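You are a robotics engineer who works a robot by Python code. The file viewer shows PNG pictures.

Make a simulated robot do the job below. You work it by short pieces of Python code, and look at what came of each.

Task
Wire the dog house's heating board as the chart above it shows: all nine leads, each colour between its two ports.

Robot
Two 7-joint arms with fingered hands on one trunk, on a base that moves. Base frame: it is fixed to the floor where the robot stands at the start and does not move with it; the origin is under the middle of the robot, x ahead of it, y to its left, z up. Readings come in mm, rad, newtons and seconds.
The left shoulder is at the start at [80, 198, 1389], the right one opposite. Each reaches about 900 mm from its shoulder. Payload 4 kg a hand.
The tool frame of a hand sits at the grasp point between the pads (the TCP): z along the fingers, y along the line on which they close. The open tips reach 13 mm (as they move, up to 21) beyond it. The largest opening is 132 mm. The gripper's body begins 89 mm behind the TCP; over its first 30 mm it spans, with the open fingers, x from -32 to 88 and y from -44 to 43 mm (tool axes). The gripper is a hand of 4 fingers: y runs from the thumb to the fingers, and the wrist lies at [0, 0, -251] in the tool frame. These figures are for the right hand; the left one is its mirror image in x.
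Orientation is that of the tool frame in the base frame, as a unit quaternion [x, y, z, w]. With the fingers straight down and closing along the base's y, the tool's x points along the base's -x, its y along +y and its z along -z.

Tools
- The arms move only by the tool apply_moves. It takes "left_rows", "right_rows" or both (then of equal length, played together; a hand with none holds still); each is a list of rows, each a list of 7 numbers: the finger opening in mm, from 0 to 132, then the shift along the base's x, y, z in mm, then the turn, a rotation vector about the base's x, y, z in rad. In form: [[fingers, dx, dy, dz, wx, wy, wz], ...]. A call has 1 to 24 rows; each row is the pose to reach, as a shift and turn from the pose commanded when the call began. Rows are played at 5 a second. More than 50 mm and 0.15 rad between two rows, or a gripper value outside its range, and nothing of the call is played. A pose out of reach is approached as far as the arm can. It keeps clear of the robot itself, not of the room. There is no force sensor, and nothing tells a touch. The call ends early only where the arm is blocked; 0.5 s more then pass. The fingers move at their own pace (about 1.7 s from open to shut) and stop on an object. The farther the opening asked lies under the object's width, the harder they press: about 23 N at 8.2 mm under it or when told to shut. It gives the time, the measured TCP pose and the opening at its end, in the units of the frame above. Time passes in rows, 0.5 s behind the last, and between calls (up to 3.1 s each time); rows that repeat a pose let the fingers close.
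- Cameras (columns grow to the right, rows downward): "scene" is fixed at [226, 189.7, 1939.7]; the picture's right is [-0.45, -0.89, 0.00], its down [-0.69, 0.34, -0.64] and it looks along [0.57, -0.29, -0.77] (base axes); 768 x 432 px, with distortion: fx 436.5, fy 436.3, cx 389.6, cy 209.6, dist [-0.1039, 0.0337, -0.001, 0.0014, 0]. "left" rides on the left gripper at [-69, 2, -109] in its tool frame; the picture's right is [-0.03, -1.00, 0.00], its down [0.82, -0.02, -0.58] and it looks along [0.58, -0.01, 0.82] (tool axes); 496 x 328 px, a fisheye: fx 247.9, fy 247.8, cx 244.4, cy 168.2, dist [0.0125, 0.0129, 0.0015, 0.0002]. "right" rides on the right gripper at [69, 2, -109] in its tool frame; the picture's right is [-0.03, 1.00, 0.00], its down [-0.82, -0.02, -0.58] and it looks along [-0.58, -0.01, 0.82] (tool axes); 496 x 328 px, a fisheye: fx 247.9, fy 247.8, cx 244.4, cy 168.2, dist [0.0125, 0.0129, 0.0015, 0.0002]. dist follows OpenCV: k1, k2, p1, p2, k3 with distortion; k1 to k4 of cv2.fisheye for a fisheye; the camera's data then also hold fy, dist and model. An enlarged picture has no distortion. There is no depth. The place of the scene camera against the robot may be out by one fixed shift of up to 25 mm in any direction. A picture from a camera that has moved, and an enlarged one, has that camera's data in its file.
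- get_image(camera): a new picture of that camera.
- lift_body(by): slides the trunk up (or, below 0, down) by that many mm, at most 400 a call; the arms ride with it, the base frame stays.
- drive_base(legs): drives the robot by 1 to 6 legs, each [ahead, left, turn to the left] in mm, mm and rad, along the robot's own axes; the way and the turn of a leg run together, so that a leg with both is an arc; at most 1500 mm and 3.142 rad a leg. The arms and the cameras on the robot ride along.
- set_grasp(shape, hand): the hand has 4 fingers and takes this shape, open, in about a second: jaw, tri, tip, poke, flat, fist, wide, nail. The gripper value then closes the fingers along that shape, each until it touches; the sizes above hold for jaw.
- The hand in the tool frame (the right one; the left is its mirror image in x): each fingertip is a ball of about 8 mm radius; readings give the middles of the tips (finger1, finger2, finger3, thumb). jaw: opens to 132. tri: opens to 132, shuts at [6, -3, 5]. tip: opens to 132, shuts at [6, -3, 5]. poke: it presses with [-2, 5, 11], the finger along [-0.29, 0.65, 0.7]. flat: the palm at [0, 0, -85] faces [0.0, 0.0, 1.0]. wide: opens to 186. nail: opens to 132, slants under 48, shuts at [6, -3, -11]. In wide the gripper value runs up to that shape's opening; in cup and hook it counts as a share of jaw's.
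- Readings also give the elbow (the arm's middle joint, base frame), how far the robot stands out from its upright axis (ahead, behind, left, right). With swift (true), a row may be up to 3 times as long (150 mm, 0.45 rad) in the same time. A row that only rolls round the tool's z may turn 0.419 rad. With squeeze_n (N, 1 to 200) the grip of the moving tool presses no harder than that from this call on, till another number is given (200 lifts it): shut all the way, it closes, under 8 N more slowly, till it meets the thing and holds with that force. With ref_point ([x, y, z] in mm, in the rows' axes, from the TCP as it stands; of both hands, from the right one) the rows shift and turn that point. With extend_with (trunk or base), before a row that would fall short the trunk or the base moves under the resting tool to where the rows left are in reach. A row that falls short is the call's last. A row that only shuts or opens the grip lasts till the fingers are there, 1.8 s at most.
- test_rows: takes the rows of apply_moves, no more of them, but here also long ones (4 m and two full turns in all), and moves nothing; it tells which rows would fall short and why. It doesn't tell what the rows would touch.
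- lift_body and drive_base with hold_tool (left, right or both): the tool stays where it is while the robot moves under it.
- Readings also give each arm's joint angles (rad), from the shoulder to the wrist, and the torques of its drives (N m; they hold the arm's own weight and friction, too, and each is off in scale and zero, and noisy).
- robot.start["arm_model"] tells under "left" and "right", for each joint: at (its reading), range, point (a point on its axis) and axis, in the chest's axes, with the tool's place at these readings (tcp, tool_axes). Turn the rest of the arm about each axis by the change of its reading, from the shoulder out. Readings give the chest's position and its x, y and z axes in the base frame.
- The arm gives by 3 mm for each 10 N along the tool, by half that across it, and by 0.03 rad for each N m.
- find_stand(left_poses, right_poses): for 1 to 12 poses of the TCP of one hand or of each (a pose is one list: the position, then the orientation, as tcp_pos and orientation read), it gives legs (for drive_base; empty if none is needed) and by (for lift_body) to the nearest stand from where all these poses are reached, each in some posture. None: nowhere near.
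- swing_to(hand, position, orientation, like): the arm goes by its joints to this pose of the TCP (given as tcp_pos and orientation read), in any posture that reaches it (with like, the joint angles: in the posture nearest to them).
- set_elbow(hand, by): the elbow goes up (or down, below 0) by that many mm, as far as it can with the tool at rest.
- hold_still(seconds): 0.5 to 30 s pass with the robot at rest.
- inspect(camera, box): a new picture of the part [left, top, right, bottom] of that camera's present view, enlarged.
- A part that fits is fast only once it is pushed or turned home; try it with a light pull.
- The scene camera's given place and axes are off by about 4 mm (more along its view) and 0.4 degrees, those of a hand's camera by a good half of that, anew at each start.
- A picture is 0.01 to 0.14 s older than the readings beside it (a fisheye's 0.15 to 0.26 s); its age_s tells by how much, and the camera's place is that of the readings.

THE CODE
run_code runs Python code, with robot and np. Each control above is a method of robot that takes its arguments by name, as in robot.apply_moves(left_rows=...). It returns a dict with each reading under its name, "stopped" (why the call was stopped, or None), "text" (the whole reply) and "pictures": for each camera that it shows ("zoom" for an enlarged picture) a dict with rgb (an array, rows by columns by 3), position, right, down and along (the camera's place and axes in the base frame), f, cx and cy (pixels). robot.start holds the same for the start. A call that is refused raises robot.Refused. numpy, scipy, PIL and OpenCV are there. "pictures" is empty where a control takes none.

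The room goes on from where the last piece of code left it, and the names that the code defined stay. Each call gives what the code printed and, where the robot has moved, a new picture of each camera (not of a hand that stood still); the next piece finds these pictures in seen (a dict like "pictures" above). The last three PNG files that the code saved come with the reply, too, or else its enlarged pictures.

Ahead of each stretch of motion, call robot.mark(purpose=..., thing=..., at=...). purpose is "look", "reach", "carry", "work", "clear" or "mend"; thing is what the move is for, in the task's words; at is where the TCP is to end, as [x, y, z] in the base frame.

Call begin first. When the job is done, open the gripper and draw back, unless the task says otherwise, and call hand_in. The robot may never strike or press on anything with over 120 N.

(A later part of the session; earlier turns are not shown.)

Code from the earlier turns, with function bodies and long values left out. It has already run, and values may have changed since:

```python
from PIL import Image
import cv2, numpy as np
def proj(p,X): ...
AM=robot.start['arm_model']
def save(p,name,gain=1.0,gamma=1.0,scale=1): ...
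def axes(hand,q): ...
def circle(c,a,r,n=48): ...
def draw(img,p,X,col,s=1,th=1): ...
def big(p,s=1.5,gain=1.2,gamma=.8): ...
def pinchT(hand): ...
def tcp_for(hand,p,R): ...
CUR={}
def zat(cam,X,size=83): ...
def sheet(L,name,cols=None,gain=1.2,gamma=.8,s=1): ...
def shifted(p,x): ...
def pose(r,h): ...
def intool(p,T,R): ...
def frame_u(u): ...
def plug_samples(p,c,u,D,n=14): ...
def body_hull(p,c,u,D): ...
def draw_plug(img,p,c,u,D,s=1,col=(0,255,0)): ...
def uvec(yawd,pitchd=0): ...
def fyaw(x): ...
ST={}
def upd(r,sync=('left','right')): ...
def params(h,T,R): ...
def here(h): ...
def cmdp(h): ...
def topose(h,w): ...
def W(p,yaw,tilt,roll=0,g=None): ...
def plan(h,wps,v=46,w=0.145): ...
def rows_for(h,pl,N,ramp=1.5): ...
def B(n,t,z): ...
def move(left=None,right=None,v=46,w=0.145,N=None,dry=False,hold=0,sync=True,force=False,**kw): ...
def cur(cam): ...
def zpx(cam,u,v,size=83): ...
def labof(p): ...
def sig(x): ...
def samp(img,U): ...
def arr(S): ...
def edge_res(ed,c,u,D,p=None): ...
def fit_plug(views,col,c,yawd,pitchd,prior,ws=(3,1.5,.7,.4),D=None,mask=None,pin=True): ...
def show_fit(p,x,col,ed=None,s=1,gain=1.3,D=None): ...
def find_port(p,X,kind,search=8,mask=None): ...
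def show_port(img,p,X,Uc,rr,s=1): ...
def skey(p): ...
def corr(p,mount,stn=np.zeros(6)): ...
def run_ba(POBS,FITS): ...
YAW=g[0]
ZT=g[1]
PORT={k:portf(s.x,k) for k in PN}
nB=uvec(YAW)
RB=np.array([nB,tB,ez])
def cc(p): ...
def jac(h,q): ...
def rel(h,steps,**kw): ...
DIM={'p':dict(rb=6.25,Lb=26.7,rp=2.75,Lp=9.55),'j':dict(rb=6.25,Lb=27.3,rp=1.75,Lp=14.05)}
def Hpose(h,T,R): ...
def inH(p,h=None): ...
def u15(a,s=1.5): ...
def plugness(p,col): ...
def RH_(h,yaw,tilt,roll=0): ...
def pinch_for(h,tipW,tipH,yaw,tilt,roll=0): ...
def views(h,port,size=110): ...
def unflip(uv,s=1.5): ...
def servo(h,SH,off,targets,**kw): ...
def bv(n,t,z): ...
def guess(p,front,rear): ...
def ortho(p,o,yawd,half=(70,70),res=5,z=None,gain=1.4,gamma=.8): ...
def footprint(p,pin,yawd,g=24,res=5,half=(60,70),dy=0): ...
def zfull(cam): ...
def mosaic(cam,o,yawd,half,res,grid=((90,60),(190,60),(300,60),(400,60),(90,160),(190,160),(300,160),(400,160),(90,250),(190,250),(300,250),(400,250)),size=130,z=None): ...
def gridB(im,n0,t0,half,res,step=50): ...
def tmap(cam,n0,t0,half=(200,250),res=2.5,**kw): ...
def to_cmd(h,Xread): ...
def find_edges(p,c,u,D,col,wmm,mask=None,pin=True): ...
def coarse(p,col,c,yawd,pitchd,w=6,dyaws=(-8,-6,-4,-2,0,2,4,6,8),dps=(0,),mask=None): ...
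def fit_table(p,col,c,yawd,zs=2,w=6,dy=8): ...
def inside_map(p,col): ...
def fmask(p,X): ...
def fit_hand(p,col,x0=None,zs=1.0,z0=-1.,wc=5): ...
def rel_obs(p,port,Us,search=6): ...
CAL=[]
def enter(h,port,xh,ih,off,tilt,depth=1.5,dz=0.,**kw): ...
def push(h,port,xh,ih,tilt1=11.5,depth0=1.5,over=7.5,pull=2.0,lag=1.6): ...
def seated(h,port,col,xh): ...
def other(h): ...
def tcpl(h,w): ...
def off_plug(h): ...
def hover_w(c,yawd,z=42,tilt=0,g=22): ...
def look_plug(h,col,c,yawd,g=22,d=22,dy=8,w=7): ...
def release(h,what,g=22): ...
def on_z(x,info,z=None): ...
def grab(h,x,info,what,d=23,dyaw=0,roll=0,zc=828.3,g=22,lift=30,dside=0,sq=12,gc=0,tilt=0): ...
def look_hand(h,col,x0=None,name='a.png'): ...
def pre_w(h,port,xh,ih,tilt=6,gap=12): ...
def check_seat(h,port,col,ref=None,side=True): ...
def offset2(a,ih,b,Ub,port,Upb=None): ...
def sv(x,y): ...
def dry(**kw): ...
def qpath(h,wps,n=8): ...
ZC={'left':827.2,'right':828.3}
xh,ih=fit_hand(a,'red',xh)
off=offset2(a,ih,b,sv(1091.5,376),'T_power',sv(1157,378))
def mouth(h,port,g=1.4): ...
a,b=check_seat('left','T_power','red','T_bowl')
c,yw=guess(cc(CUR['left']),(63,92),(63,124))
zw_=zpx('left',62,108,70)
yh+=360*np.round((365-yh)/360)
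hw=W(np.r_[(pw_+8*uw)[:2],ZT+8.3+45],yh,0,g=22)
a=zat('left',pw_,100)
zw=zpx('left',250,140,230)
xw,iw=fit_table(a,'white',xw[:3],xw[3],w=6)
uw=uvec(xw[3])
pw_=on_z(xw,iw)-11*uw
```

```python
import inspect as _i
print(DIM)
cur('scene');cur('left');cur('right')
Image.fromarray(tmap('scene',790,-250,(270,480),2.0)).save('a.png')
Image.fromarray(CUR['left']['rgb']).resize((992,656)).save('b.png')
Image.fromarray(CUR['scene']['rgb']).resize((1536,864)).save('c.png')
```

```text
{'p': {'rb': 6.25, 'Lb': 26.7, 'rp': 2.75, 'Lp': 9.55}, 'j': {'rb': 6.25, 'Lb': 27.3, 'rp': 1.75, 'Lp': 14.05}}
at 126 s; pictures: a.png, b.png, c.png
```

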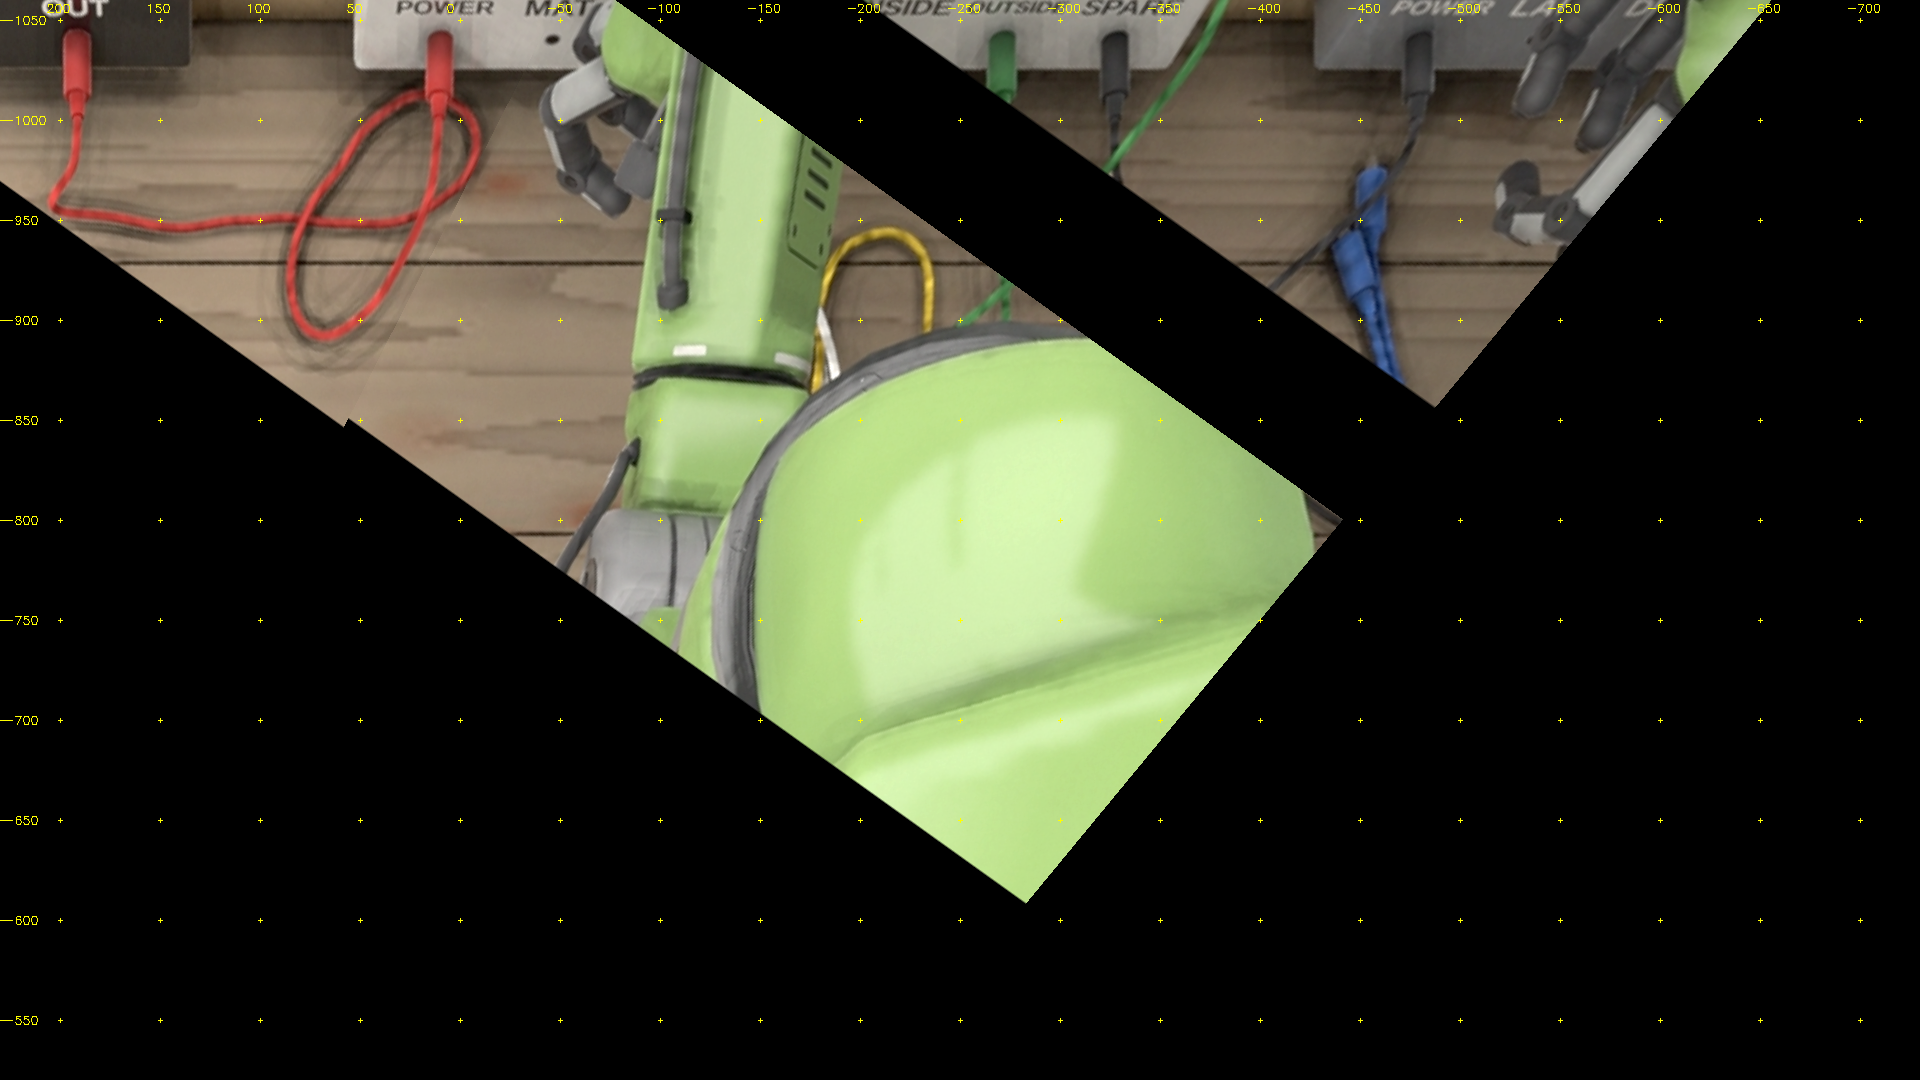

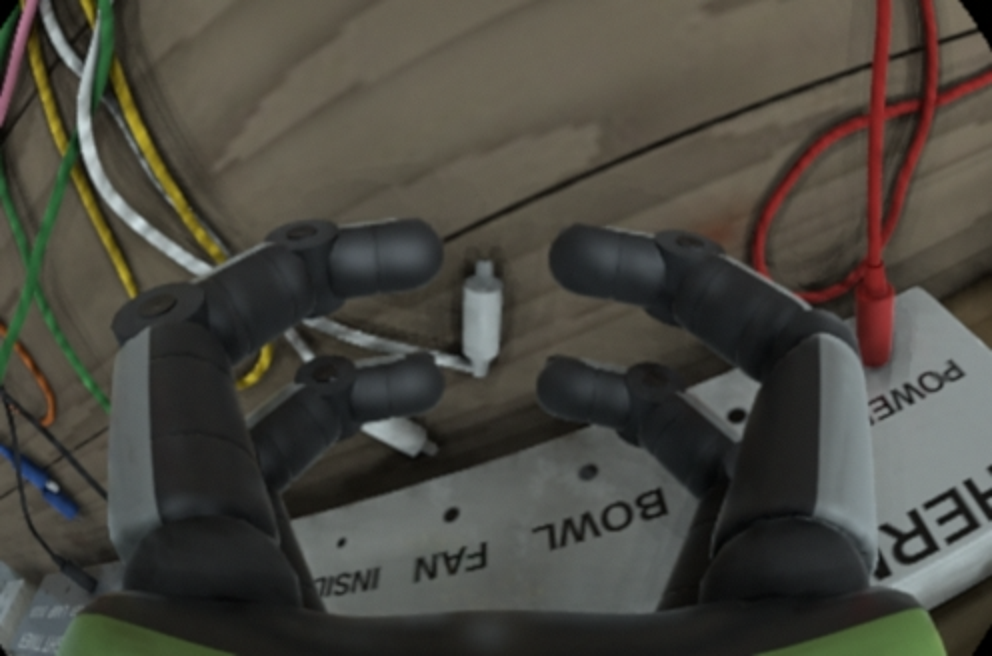

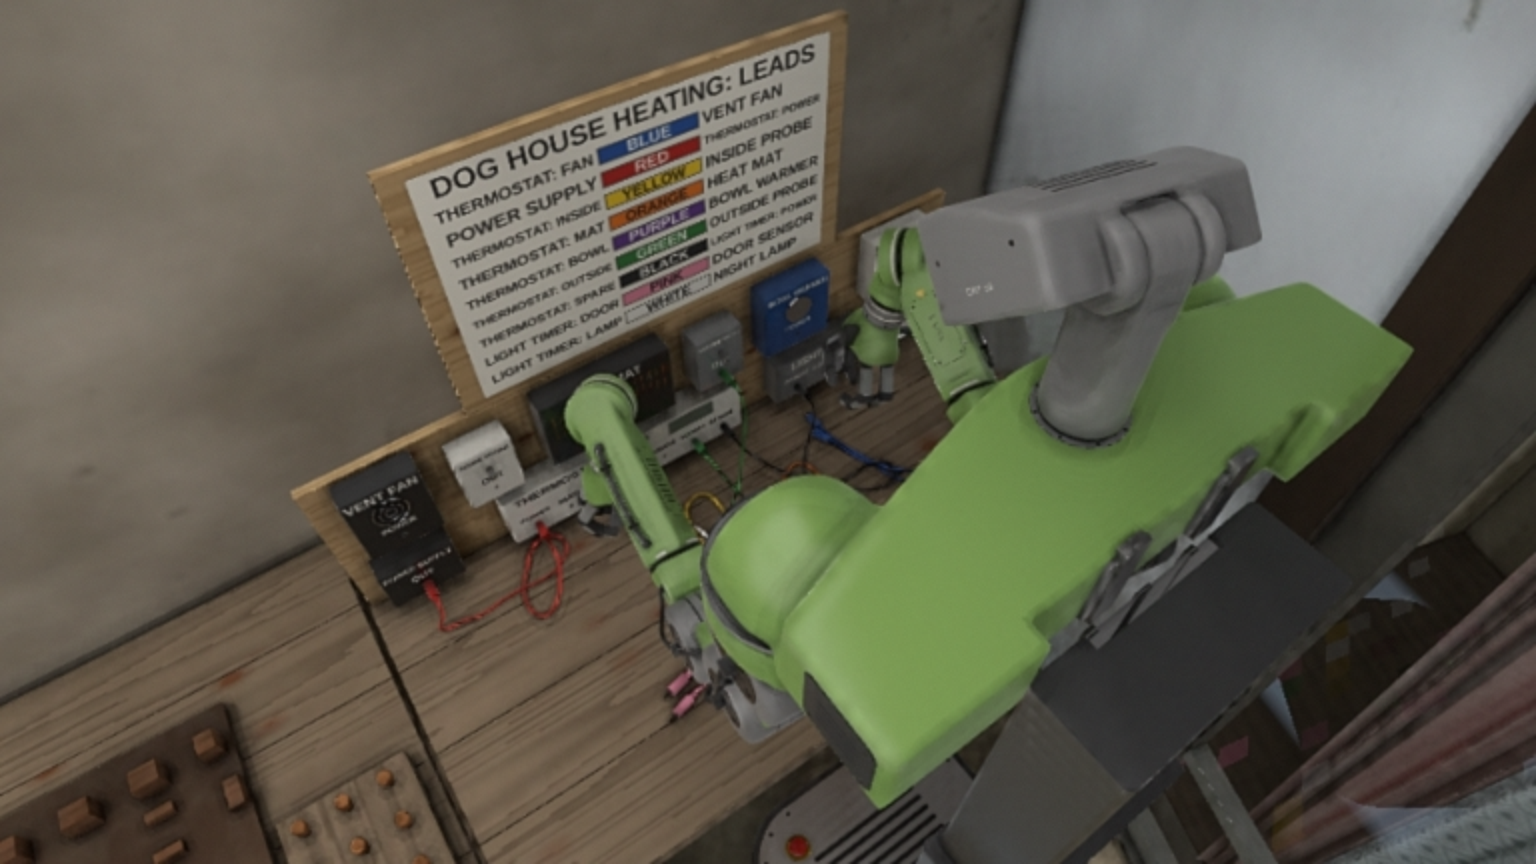

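```python
im=tmap('left',850,-130,(170,220),4.0)
Image.fromarray(im).save('a.png')
im=tmap('right',800,-230,(220,260),3.0)
Image.fromarray(im).save('b.png')
print(here('left'),cmdp('left'),xw,RB@xw[:3])
```

```text
[954.54  47.17 875.02 339.85  -0.25   0.07] [955.35  46.41 873.19 339.88  -0.    -0.  ] [951.78  45.16 829.65 158.93   0.  ] [ 947.13 -104.23  829.65]
at 126 s; pictures: a.png, b.png
```

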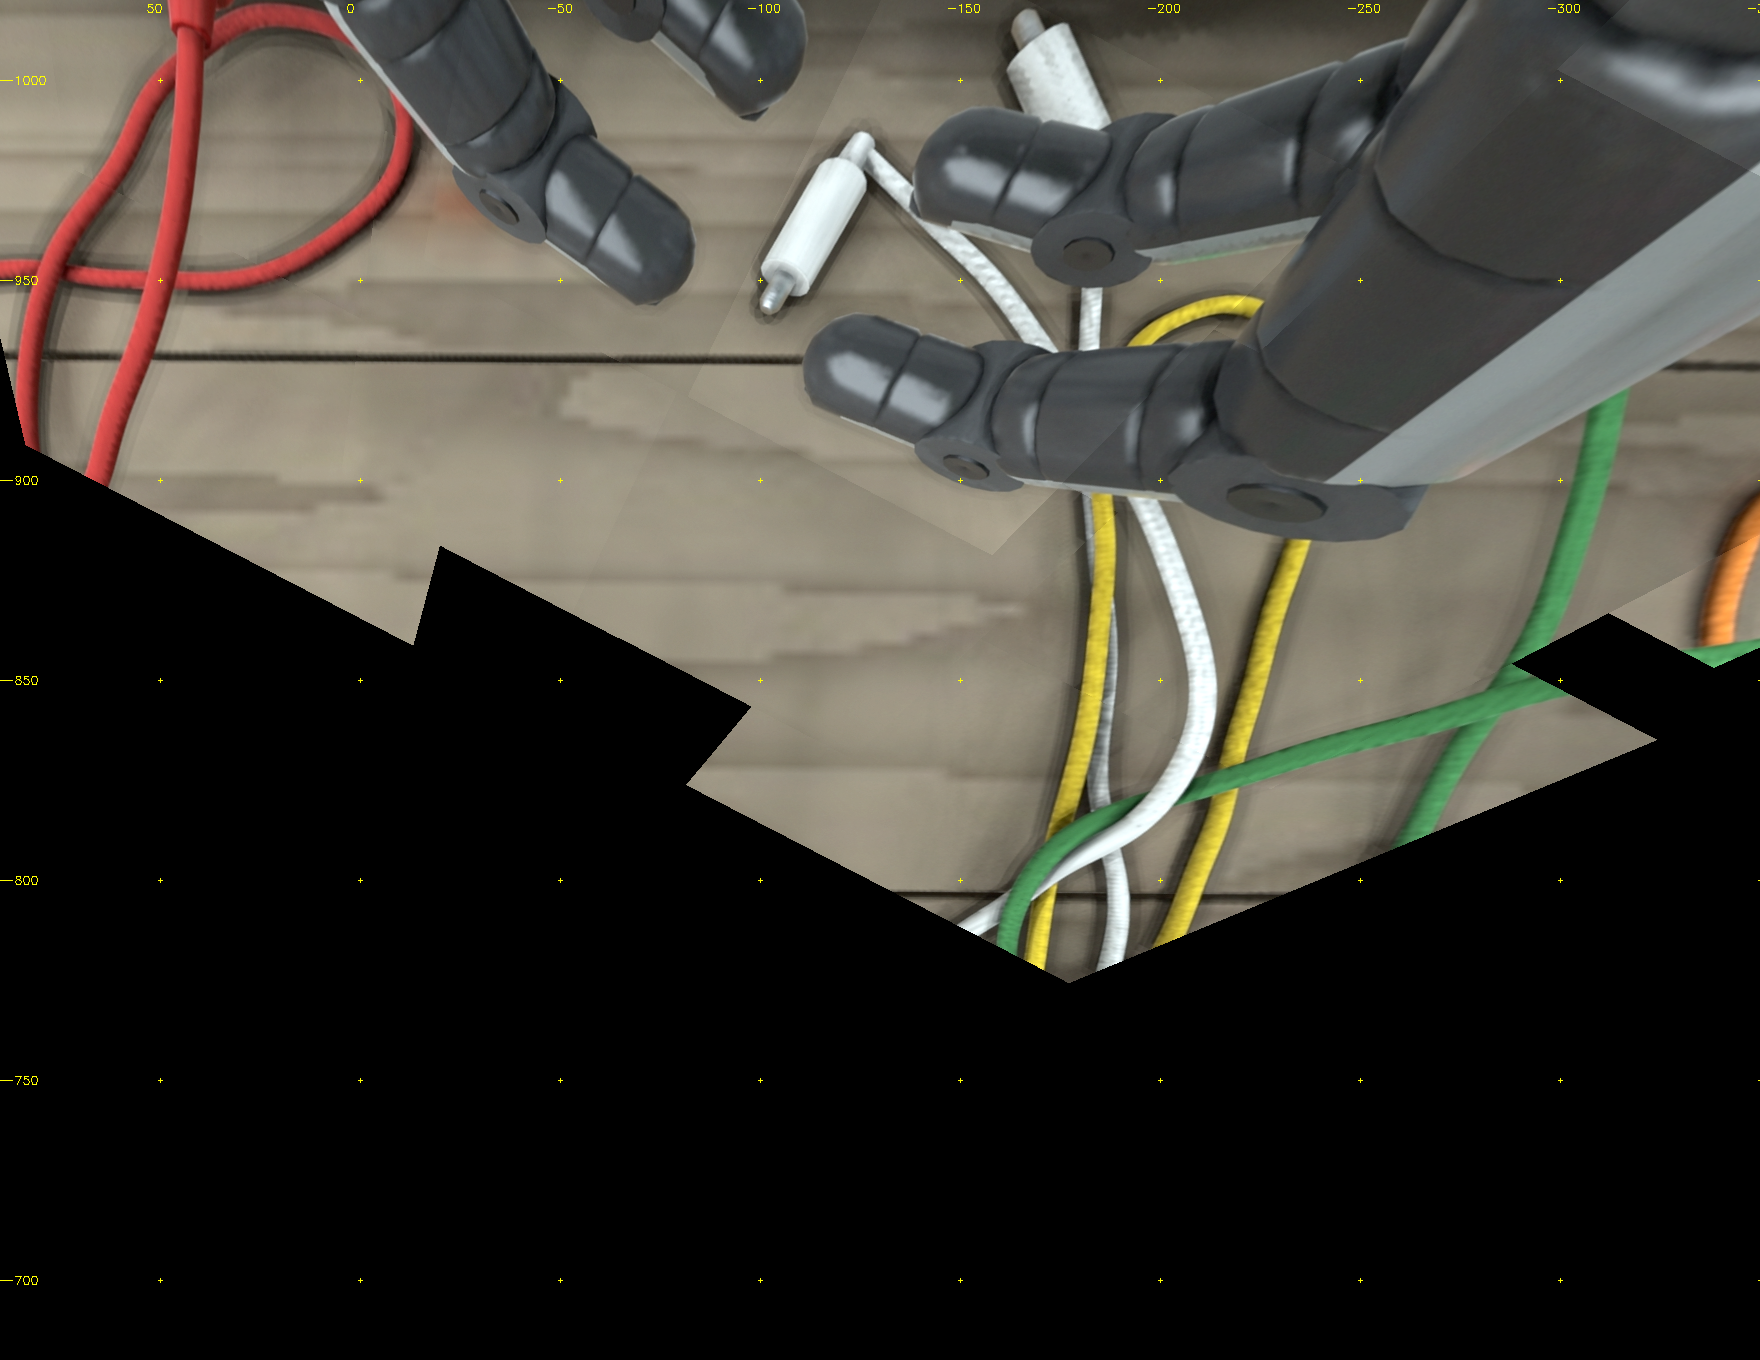

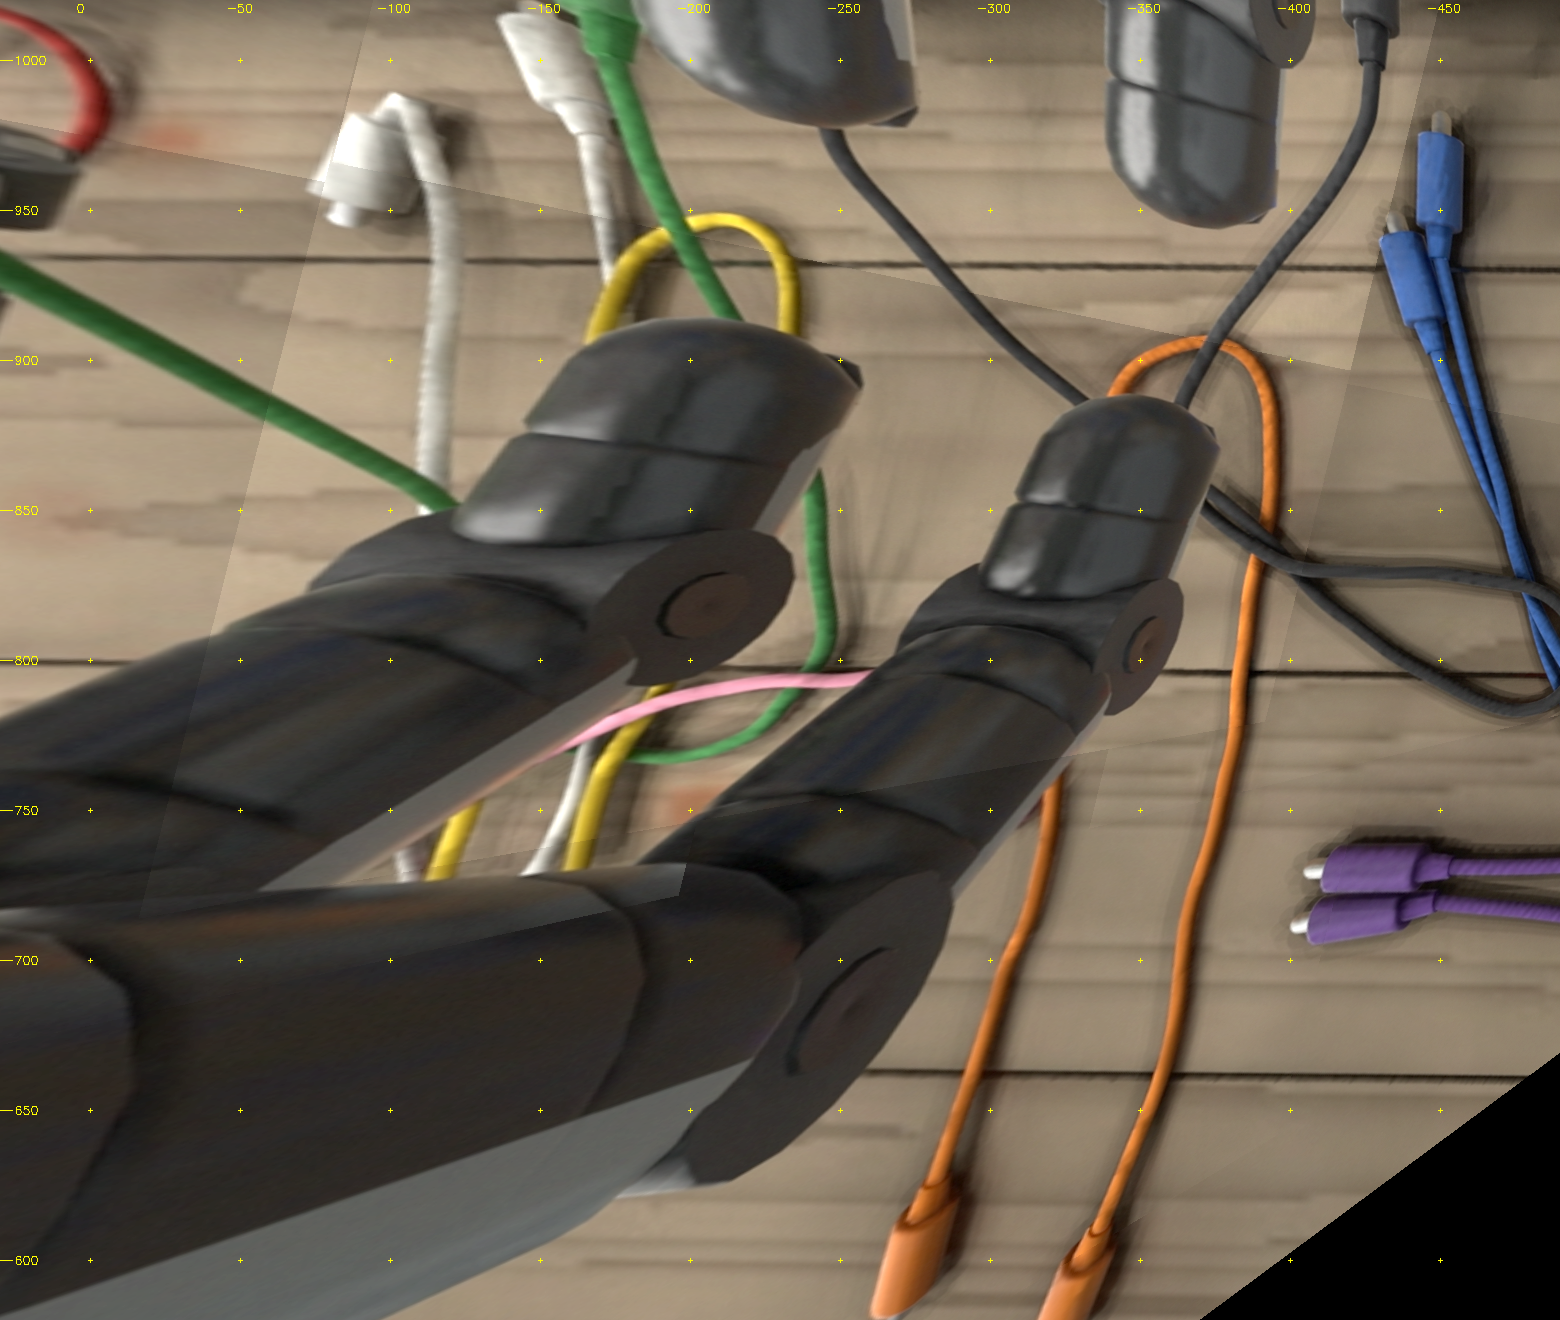

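```python
xr=xw.copy();xr[3]=xw[3]+180
r=grab('left',xr,iw,'white plug',d=-9,dyaw=3,zc=ZC['left'],g=20,lift=30)
cur('left');cur('right')
sheet([big(zpx('left',250,170,200),1.5,1.4),big(zat('right',B(950,-130,840),130),1.5,1.3)[::-1,::-1]],'a.png')
```

```text
left at [959.8   41.06 858.69 341.81  -0.02   0.11] err [-2.58  0.39  1.49 -0.15 -0.02  0.11] grip 0.0 tq [-0.7, 13.32, 10.96, 5.07, -0.13, 0.22, 0.03]
at 129 s; pictures: scene, left, a.png
```

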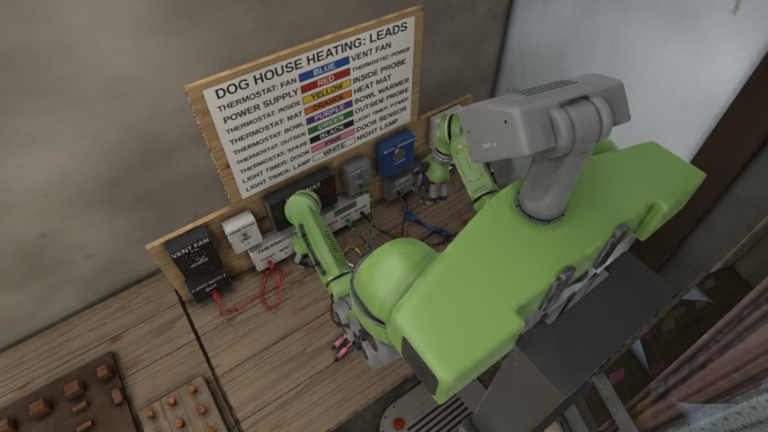

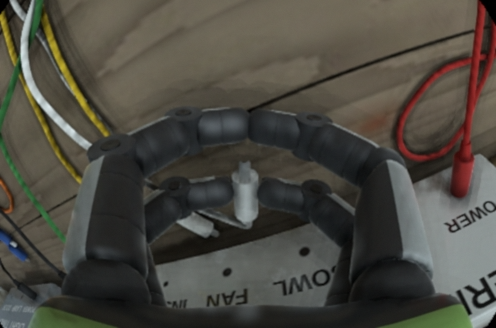

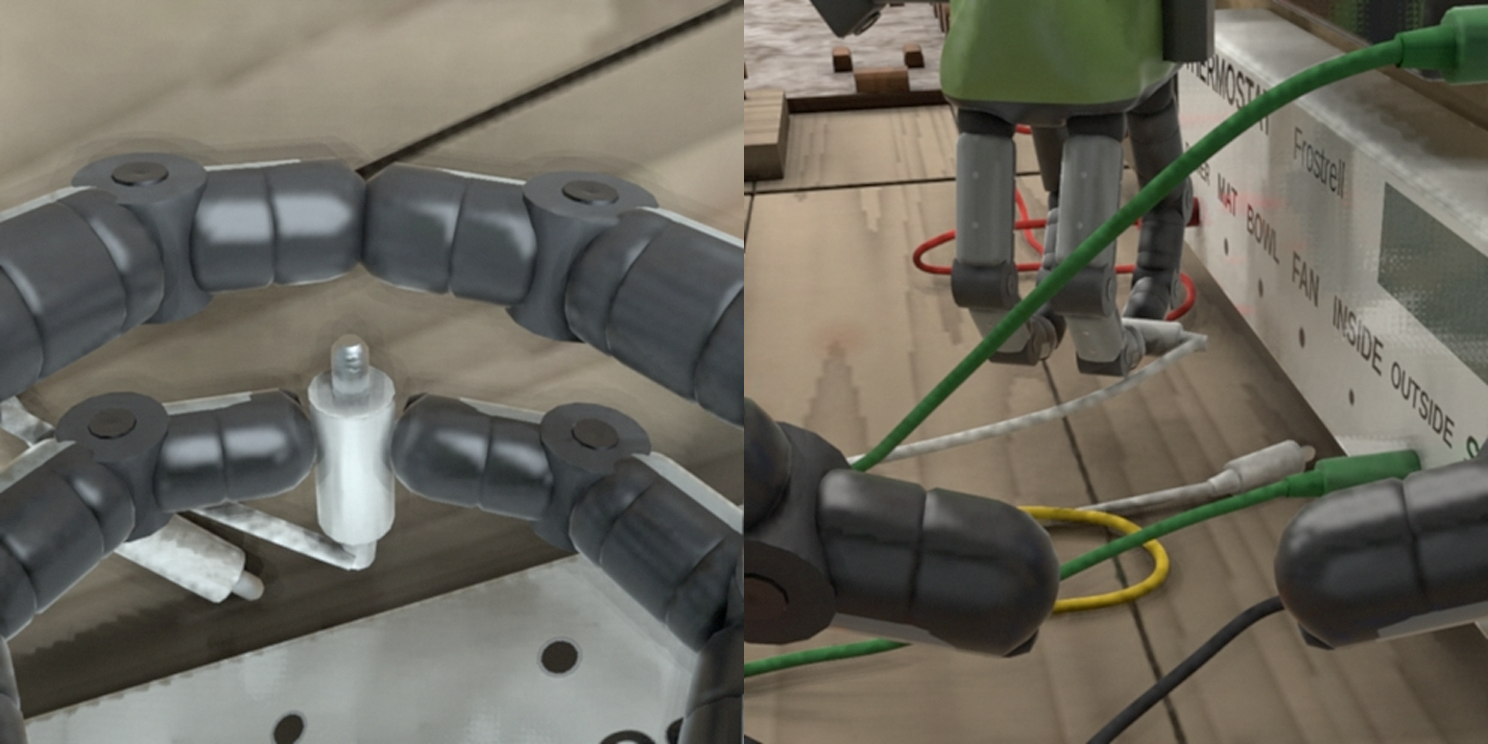

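```python
h='left'
wEnd=W(B(792,18,ZC[h]+1.0),256,0)
robot.mark(purpose='carry',thing='white plug',at=tcpl(h,wEnd))
r=move(left=[W(B(925,-85,868),328,0),W(B(860,-25,872),292,0),W(B(800,13,858),260,0),W(B(792,18,840),256,0),wEnd],sync=False)
robot.mark(purpose='clear',thing='white plug',at=tcpl(h,W(B(792,18,890),256,0)))
r=rel(h,[(26,bv(0,0,0)),(26,bv(0,0,10)),(26,bv(0,0,35)),(26,bv(0,0,60))])
cur('left');cur('right')
Image.fromarray(tmap('left',790,-130,(230,220),3.4)).save('a.png')
Image.fromarray(tmap('right',830,-150,(200,220),3.0)).save('b.png')
```

```text
left n 13 at [778.89 143.39 829.22 255.62   0.05   0.25] err [-0.56  1.76  1.02 -0.38  0.05  0.25] grip 0.0
left at [777.31 143.28 891.62 255.71   0.05   0.25] err [-2.13  1.65  3.42 -0.29  0.05  0.25] grip 26.1 tq [-0.58, 6.84, 10.69, 5.21, -0.17, 0.22, 0.04]
at 136 s; pictures: scene, left, a.png, b.png
```

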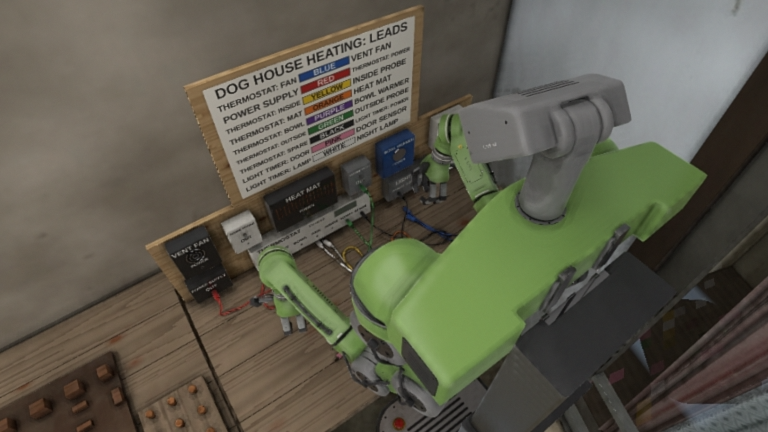

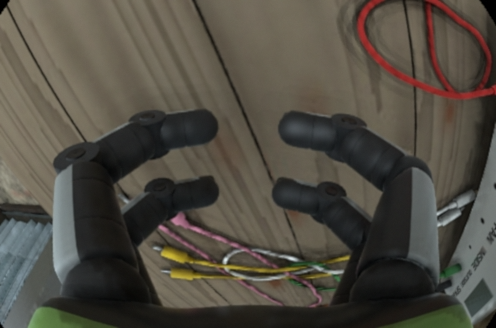

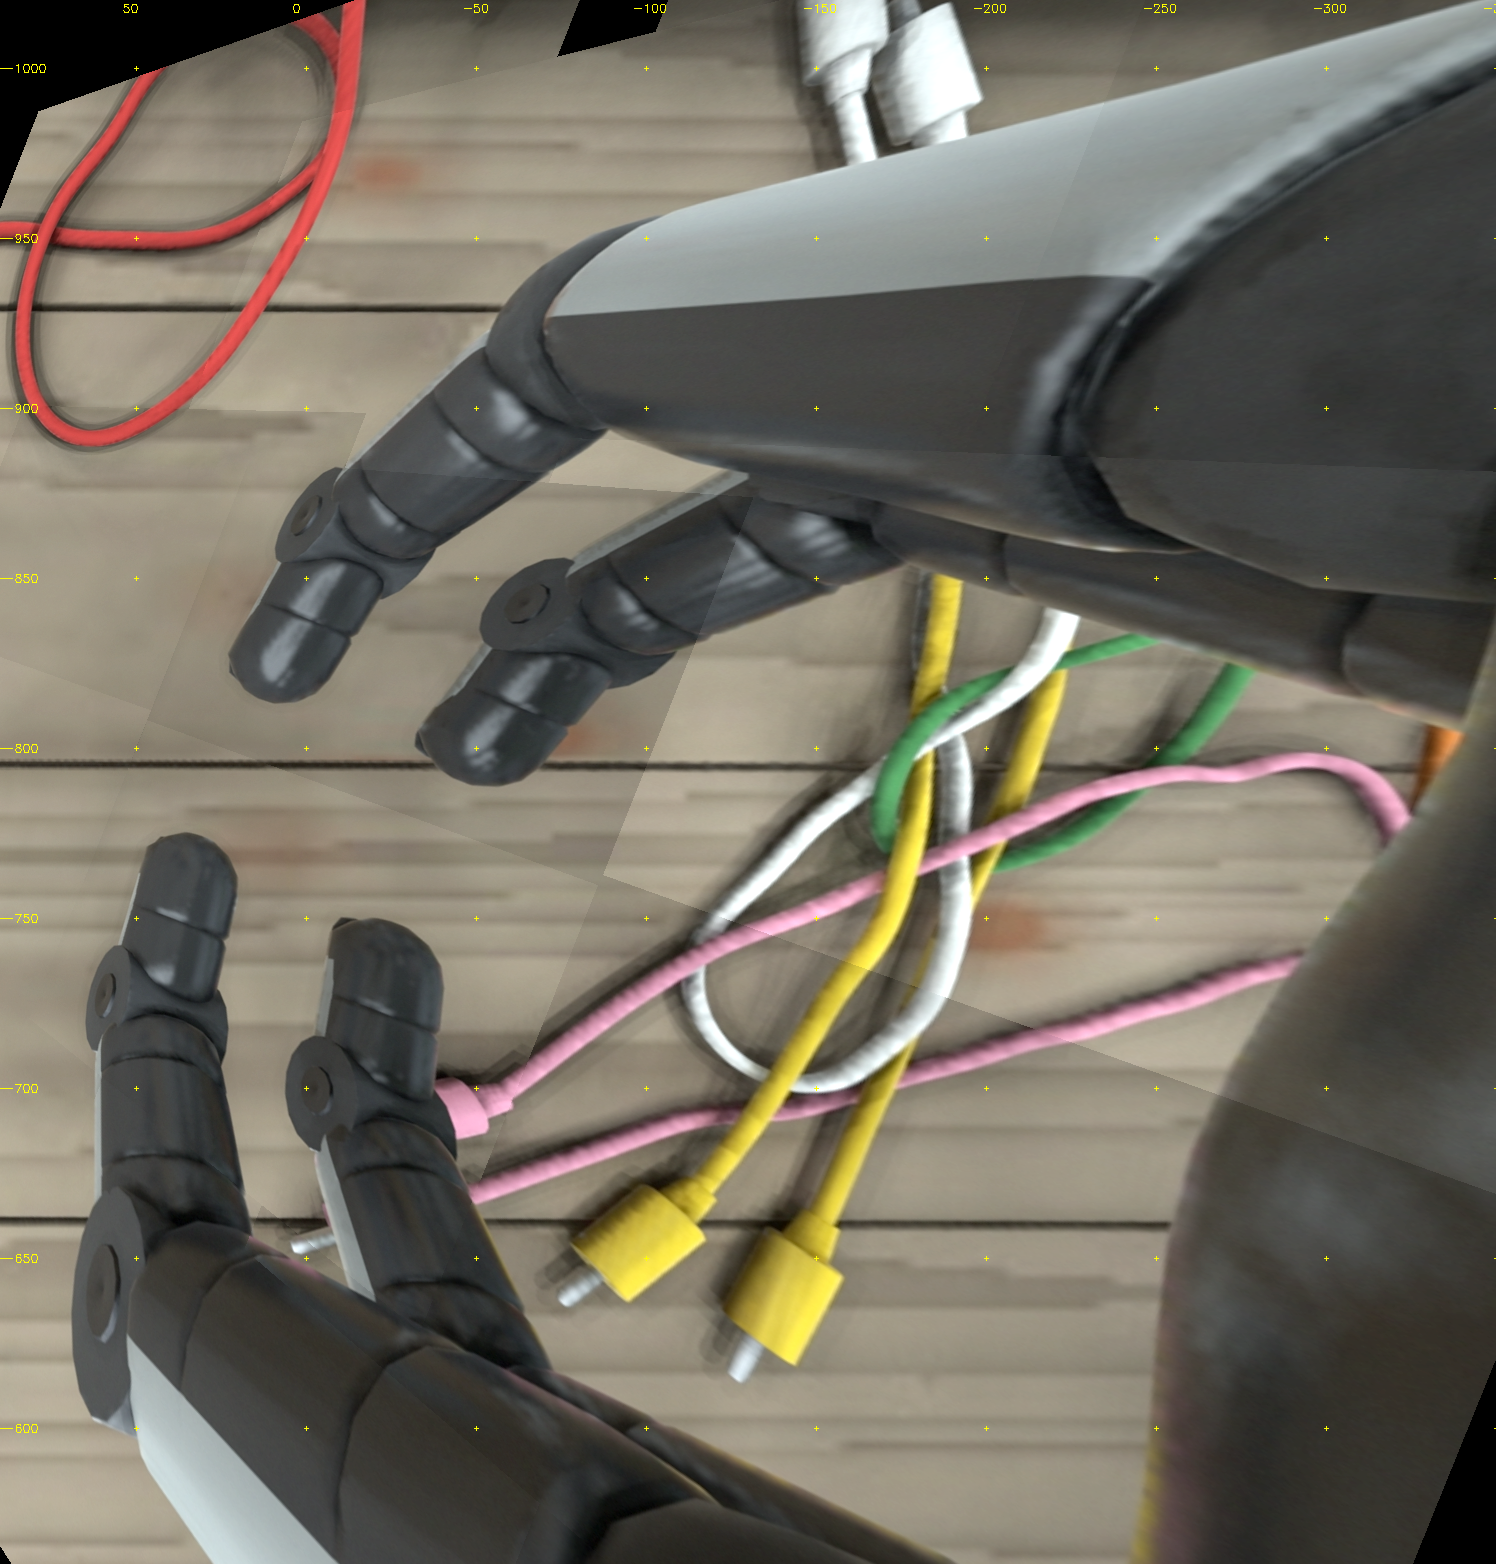

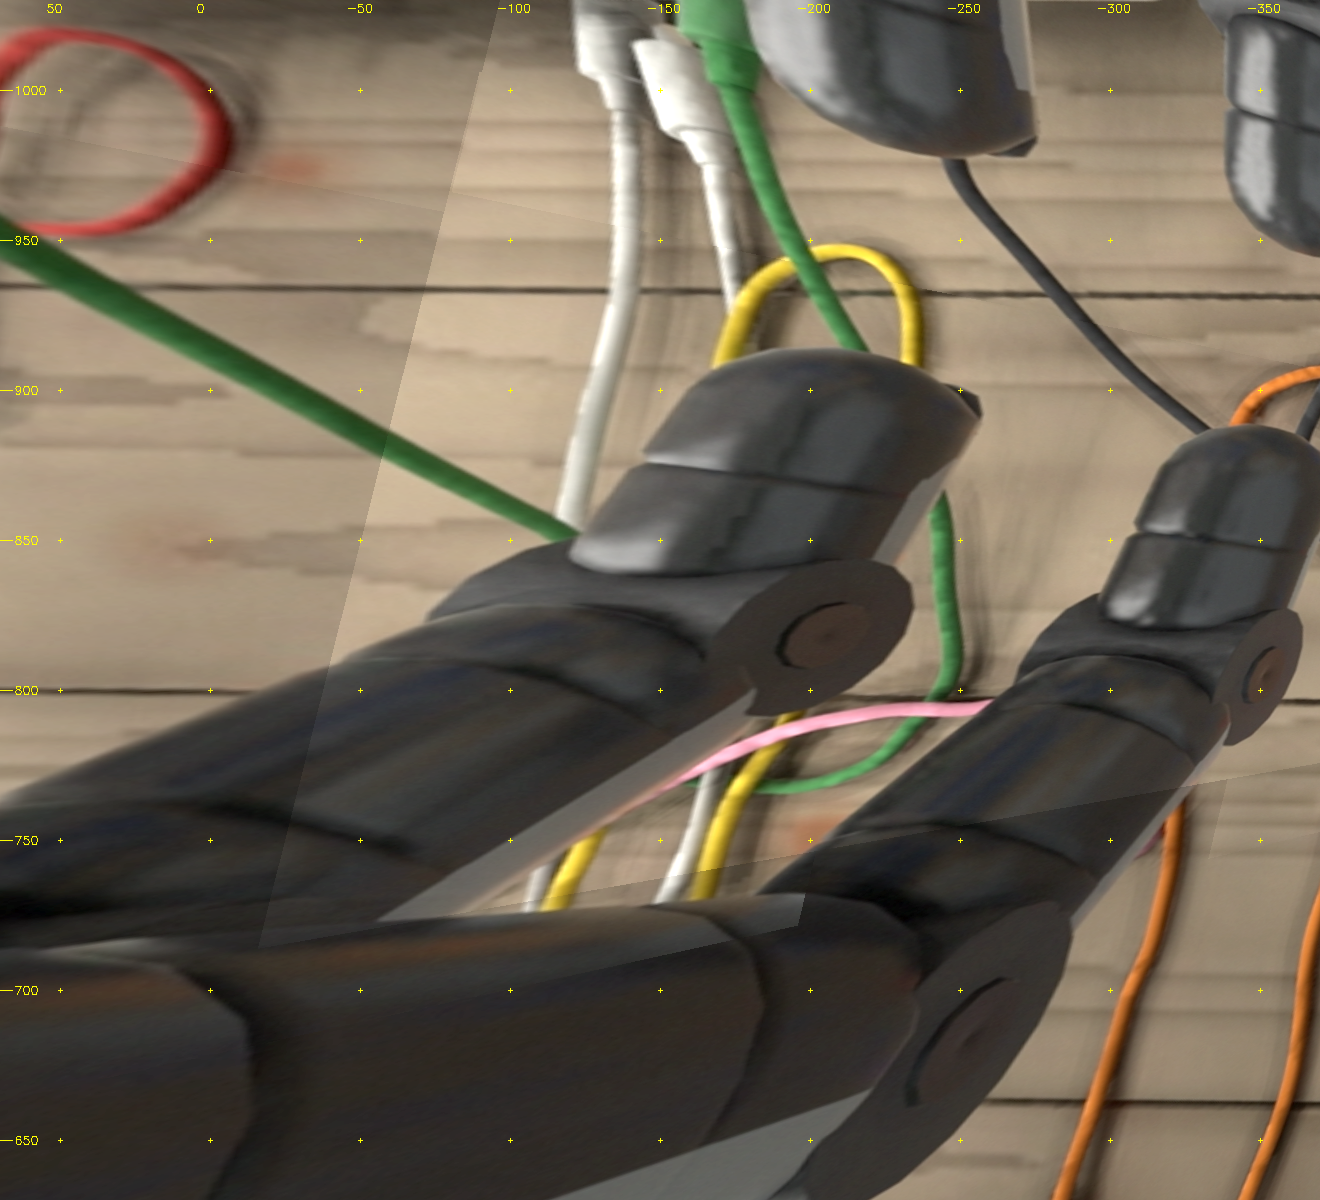

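```python
cur('scene')
zs=zat('scene',B(930,-170,825),75);zr=zat('right',B(970,-160,825),90);zl=zat('left',B(970,-160,825),90)
sheet([big(zs,1.2,1.4),big(zr,1.2,1.3)[::-1,::-1],big(zl,1.2,1.4)],'a.png')
im,px=ortho(cc(zat('scene',B(900,-160,825),110)),B(900,-160,0),YAW,(130,130),4)
Image.fromarray(gridB(im,900,-160,(130,130),4)).save('b.png')
```

```text
at 136 s; pictures: b.png
```

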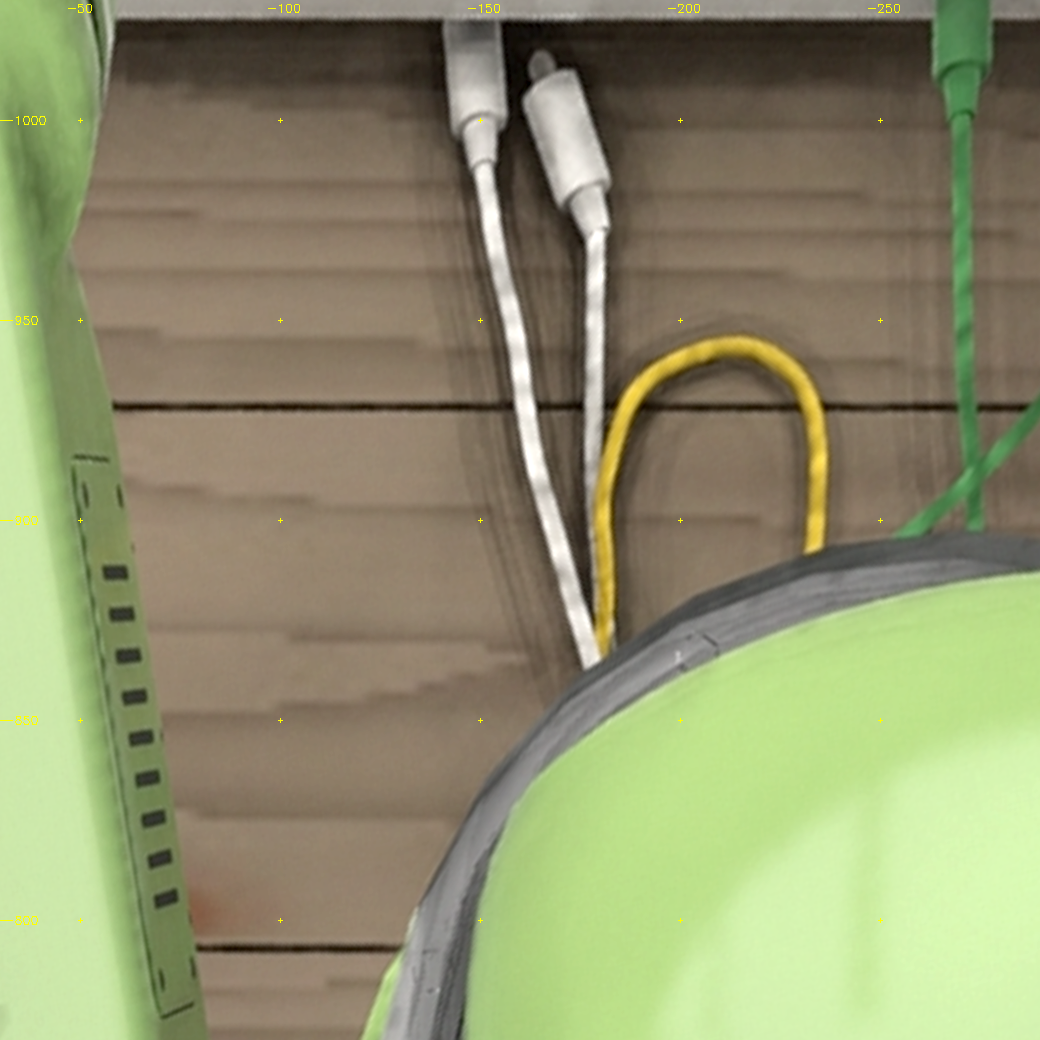

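```python
zy=zat('left',B(660,-110,827),70);zt_=zat('left',B(770,-175,827),70)
x,info=fit_table(zy,'yellow',B(648,-84,0),135,w=8,dy=12)
print(RB@x[:3])
sheet([show_fit(info['q'],x,'yellow',info['eds'][0],1.3,1.4),big(zt_,1.3,1.4),big(zat('right',PORT['inside'],60),1.3,1.3)[::-1,::-1]],'a.png')
xy1=x
for c_ in CAL: print(c_[0],c_[1],c_[4],c_[5],c_[6])
hw=hover_w(x[:3],x[3],z=45,tilt=-8)
dry(left=[W(B(760,0,895),225,0),W(B(700,-70,888),170,-4),hw])
for hh in AM: print(hh,[np.round(j['range'],2) for j in AM[hh]['joints']] if 'joints' in AM[hh] else AM[hh].keys())
print(ST['left_joint angles'],ST['right_joint angles'])
```

```text
yellow fit [656.16  22.27 827.19 140.96  -2.59] rms 0.55 n 55 score 0.41 sd [0.5  0.78 0.6 ]
[651.57 -80.61 827.19]
right T_outside [21.02 -0.44 -2.76  2.27 -0.04] [33.31  0.05 -2.77] [-15.32  -0.64   0.16]
right outside [31.6   0.45 -1.9 ] [-11.41  -0.72   0.36] [-12.21  -0.68   0.95]
left supply [28.7   0.18  0.16] [-12.64   4.82  -1.07] [-14.28   4.8    0.36]
left T_power [25.41  0.79 -2.81] [-13.19   1.98   0.79] [-13.98   1.98   1.36]
16 every row is in reach
left dict_keys(['at', 'range', 'point', 'axis', 'slides', 'tcp', 'tool_axes'])
right dict_keys(['at', 'range', 'point', 'axis', 'slides', 'tcp', 'tool_axes'])
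[0.279, -0.44, 0.935, 1.503, 2.046, 2.642, -1.777] [0.216, -0.26, 1.286, 0.934, 2.464, 2.532, -0.897]
at 136 s; pictures: scene, a.png
```

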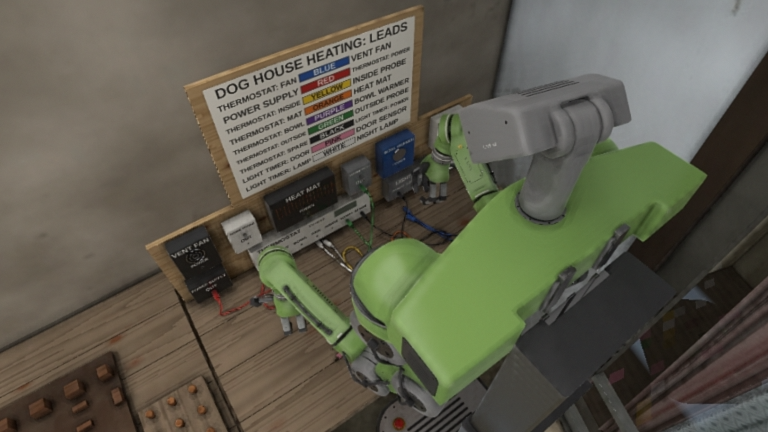

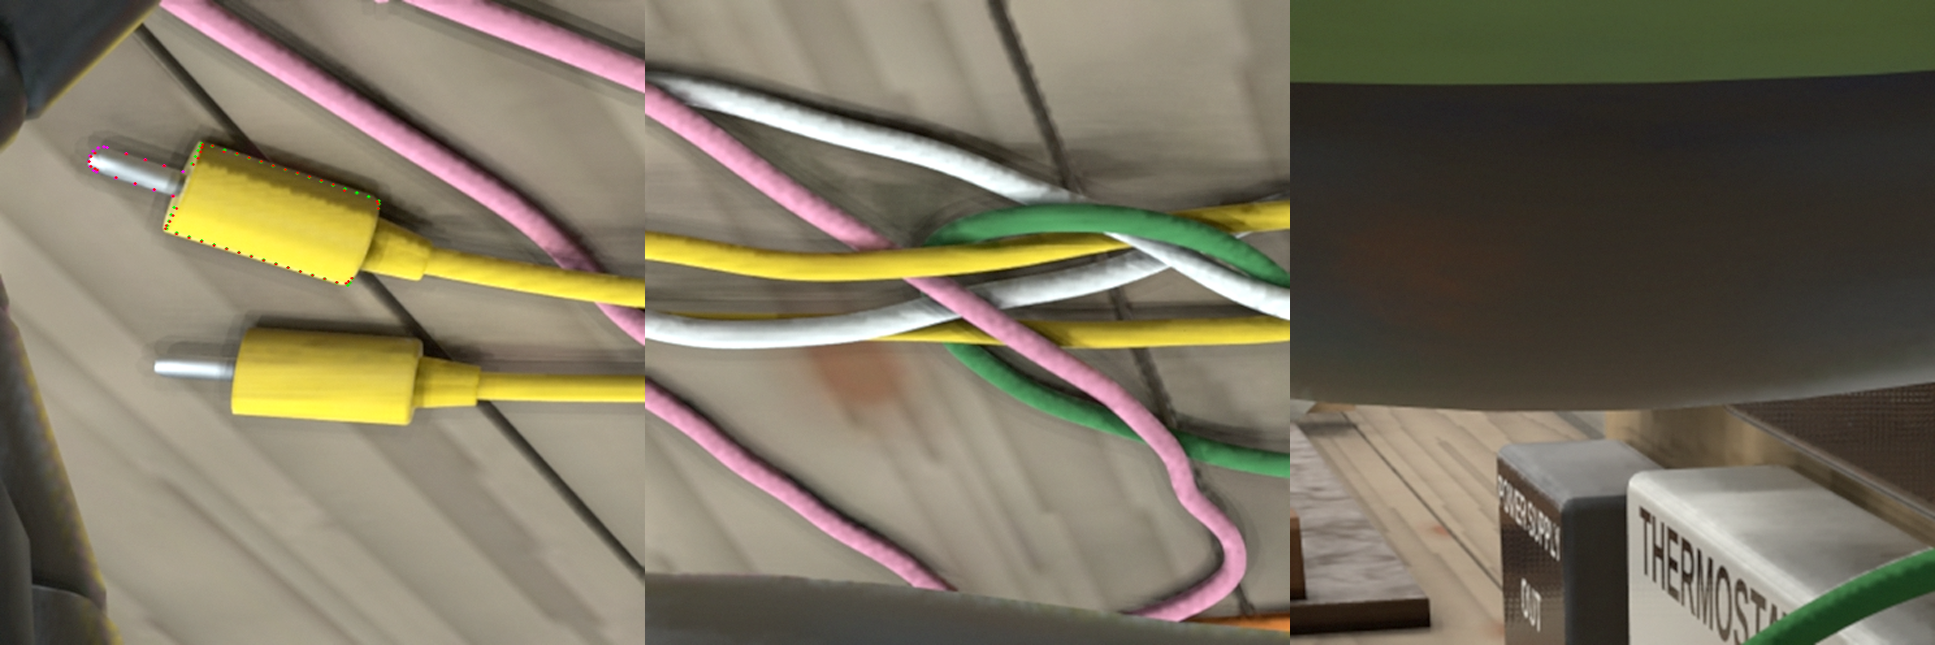

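```python
def colpts(p,lo,hi,smin=90,vmin=30):
    hsv=cv2.cvtColor(p['rgb'],cv2.COLOR_RGB2HSV);m=(hsv[...,0]>=lo)&(hsv[...,0]<=hi)&(hsv[...,1]>smin)&(hsv[...,2]>vmin);return m
def carve(ps,lo,hi,box,step=4,smin=90):
    g=np.stack(np.meshgrid(*[np.arange(a,b,step) for a,b in box],indexing='ij'),-1).reshape(-1,3);X=g@RB;ok=np.ones(len(X),bool)
    for p in ps:
        m=cv2.dilate(colpts(p,lo,hi,smin).astype(np.uint8),np.ones((3,3),np.uint8));U=np.round(proj(p,X)).astype(int)
        ins=(U.min(1)>=0)&(U[:,0]<m.shape[1])&(U[:,1]<m.shape[0]);v=np.zeros(len(X),bool);v[ins]=m[U[ins,1],U[ins,0]]>0;ok&=v
    return g[ok]
ps=[cc(zat('scene',B(900,-240,900),100)),cc(zat('right',B(900,-240,900),200))]
G=carve(ps,58,78,[(800,1000),(-340,-130),(820,1000)],2)
for z in range(830,1000,10):
    k=np.abs(G[:,2]-z)<1.1
    if k.any(): print(z,G[k][:,:2].min(0),G[k][:,:2].max(0),k.sum())
sheet([big(ps[0],1.5,1.3),big(ps[1],1.5,1.3)[::-1,::-1]],'a.png')
```

```text
850 [ 908 -262] [ 914 -260] 6
860 [ 908 -278] [ 988 -250] 24
870 [ 916 -288] [ 998 -250] 49
880 [ 926 -298] [ 932 -294] 7
890 [ 866 -308] [ 946 -244] 11
900 [ 874 -324] [ 962 -242] 22
910 [ 882 -336] [ 978 -236] 22
920 [ 908 -236] [ 912 -232] 6
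930 [ 900 -280] [ 930 -228] 9
940 [ 908 -286] [ 948 -222] 25
950 [ 918 -294] [ 918 -292] 2
960 [ 926 -302] [ 928 -300] 4
970 [ 936 -308] [ 940 -306] 6
980 [ 950 -312] [ 958 -308] 9
990 [ 978 -318] [ 990 -306] 21
at 136 s; pictures: none, as the robot has not moved
```

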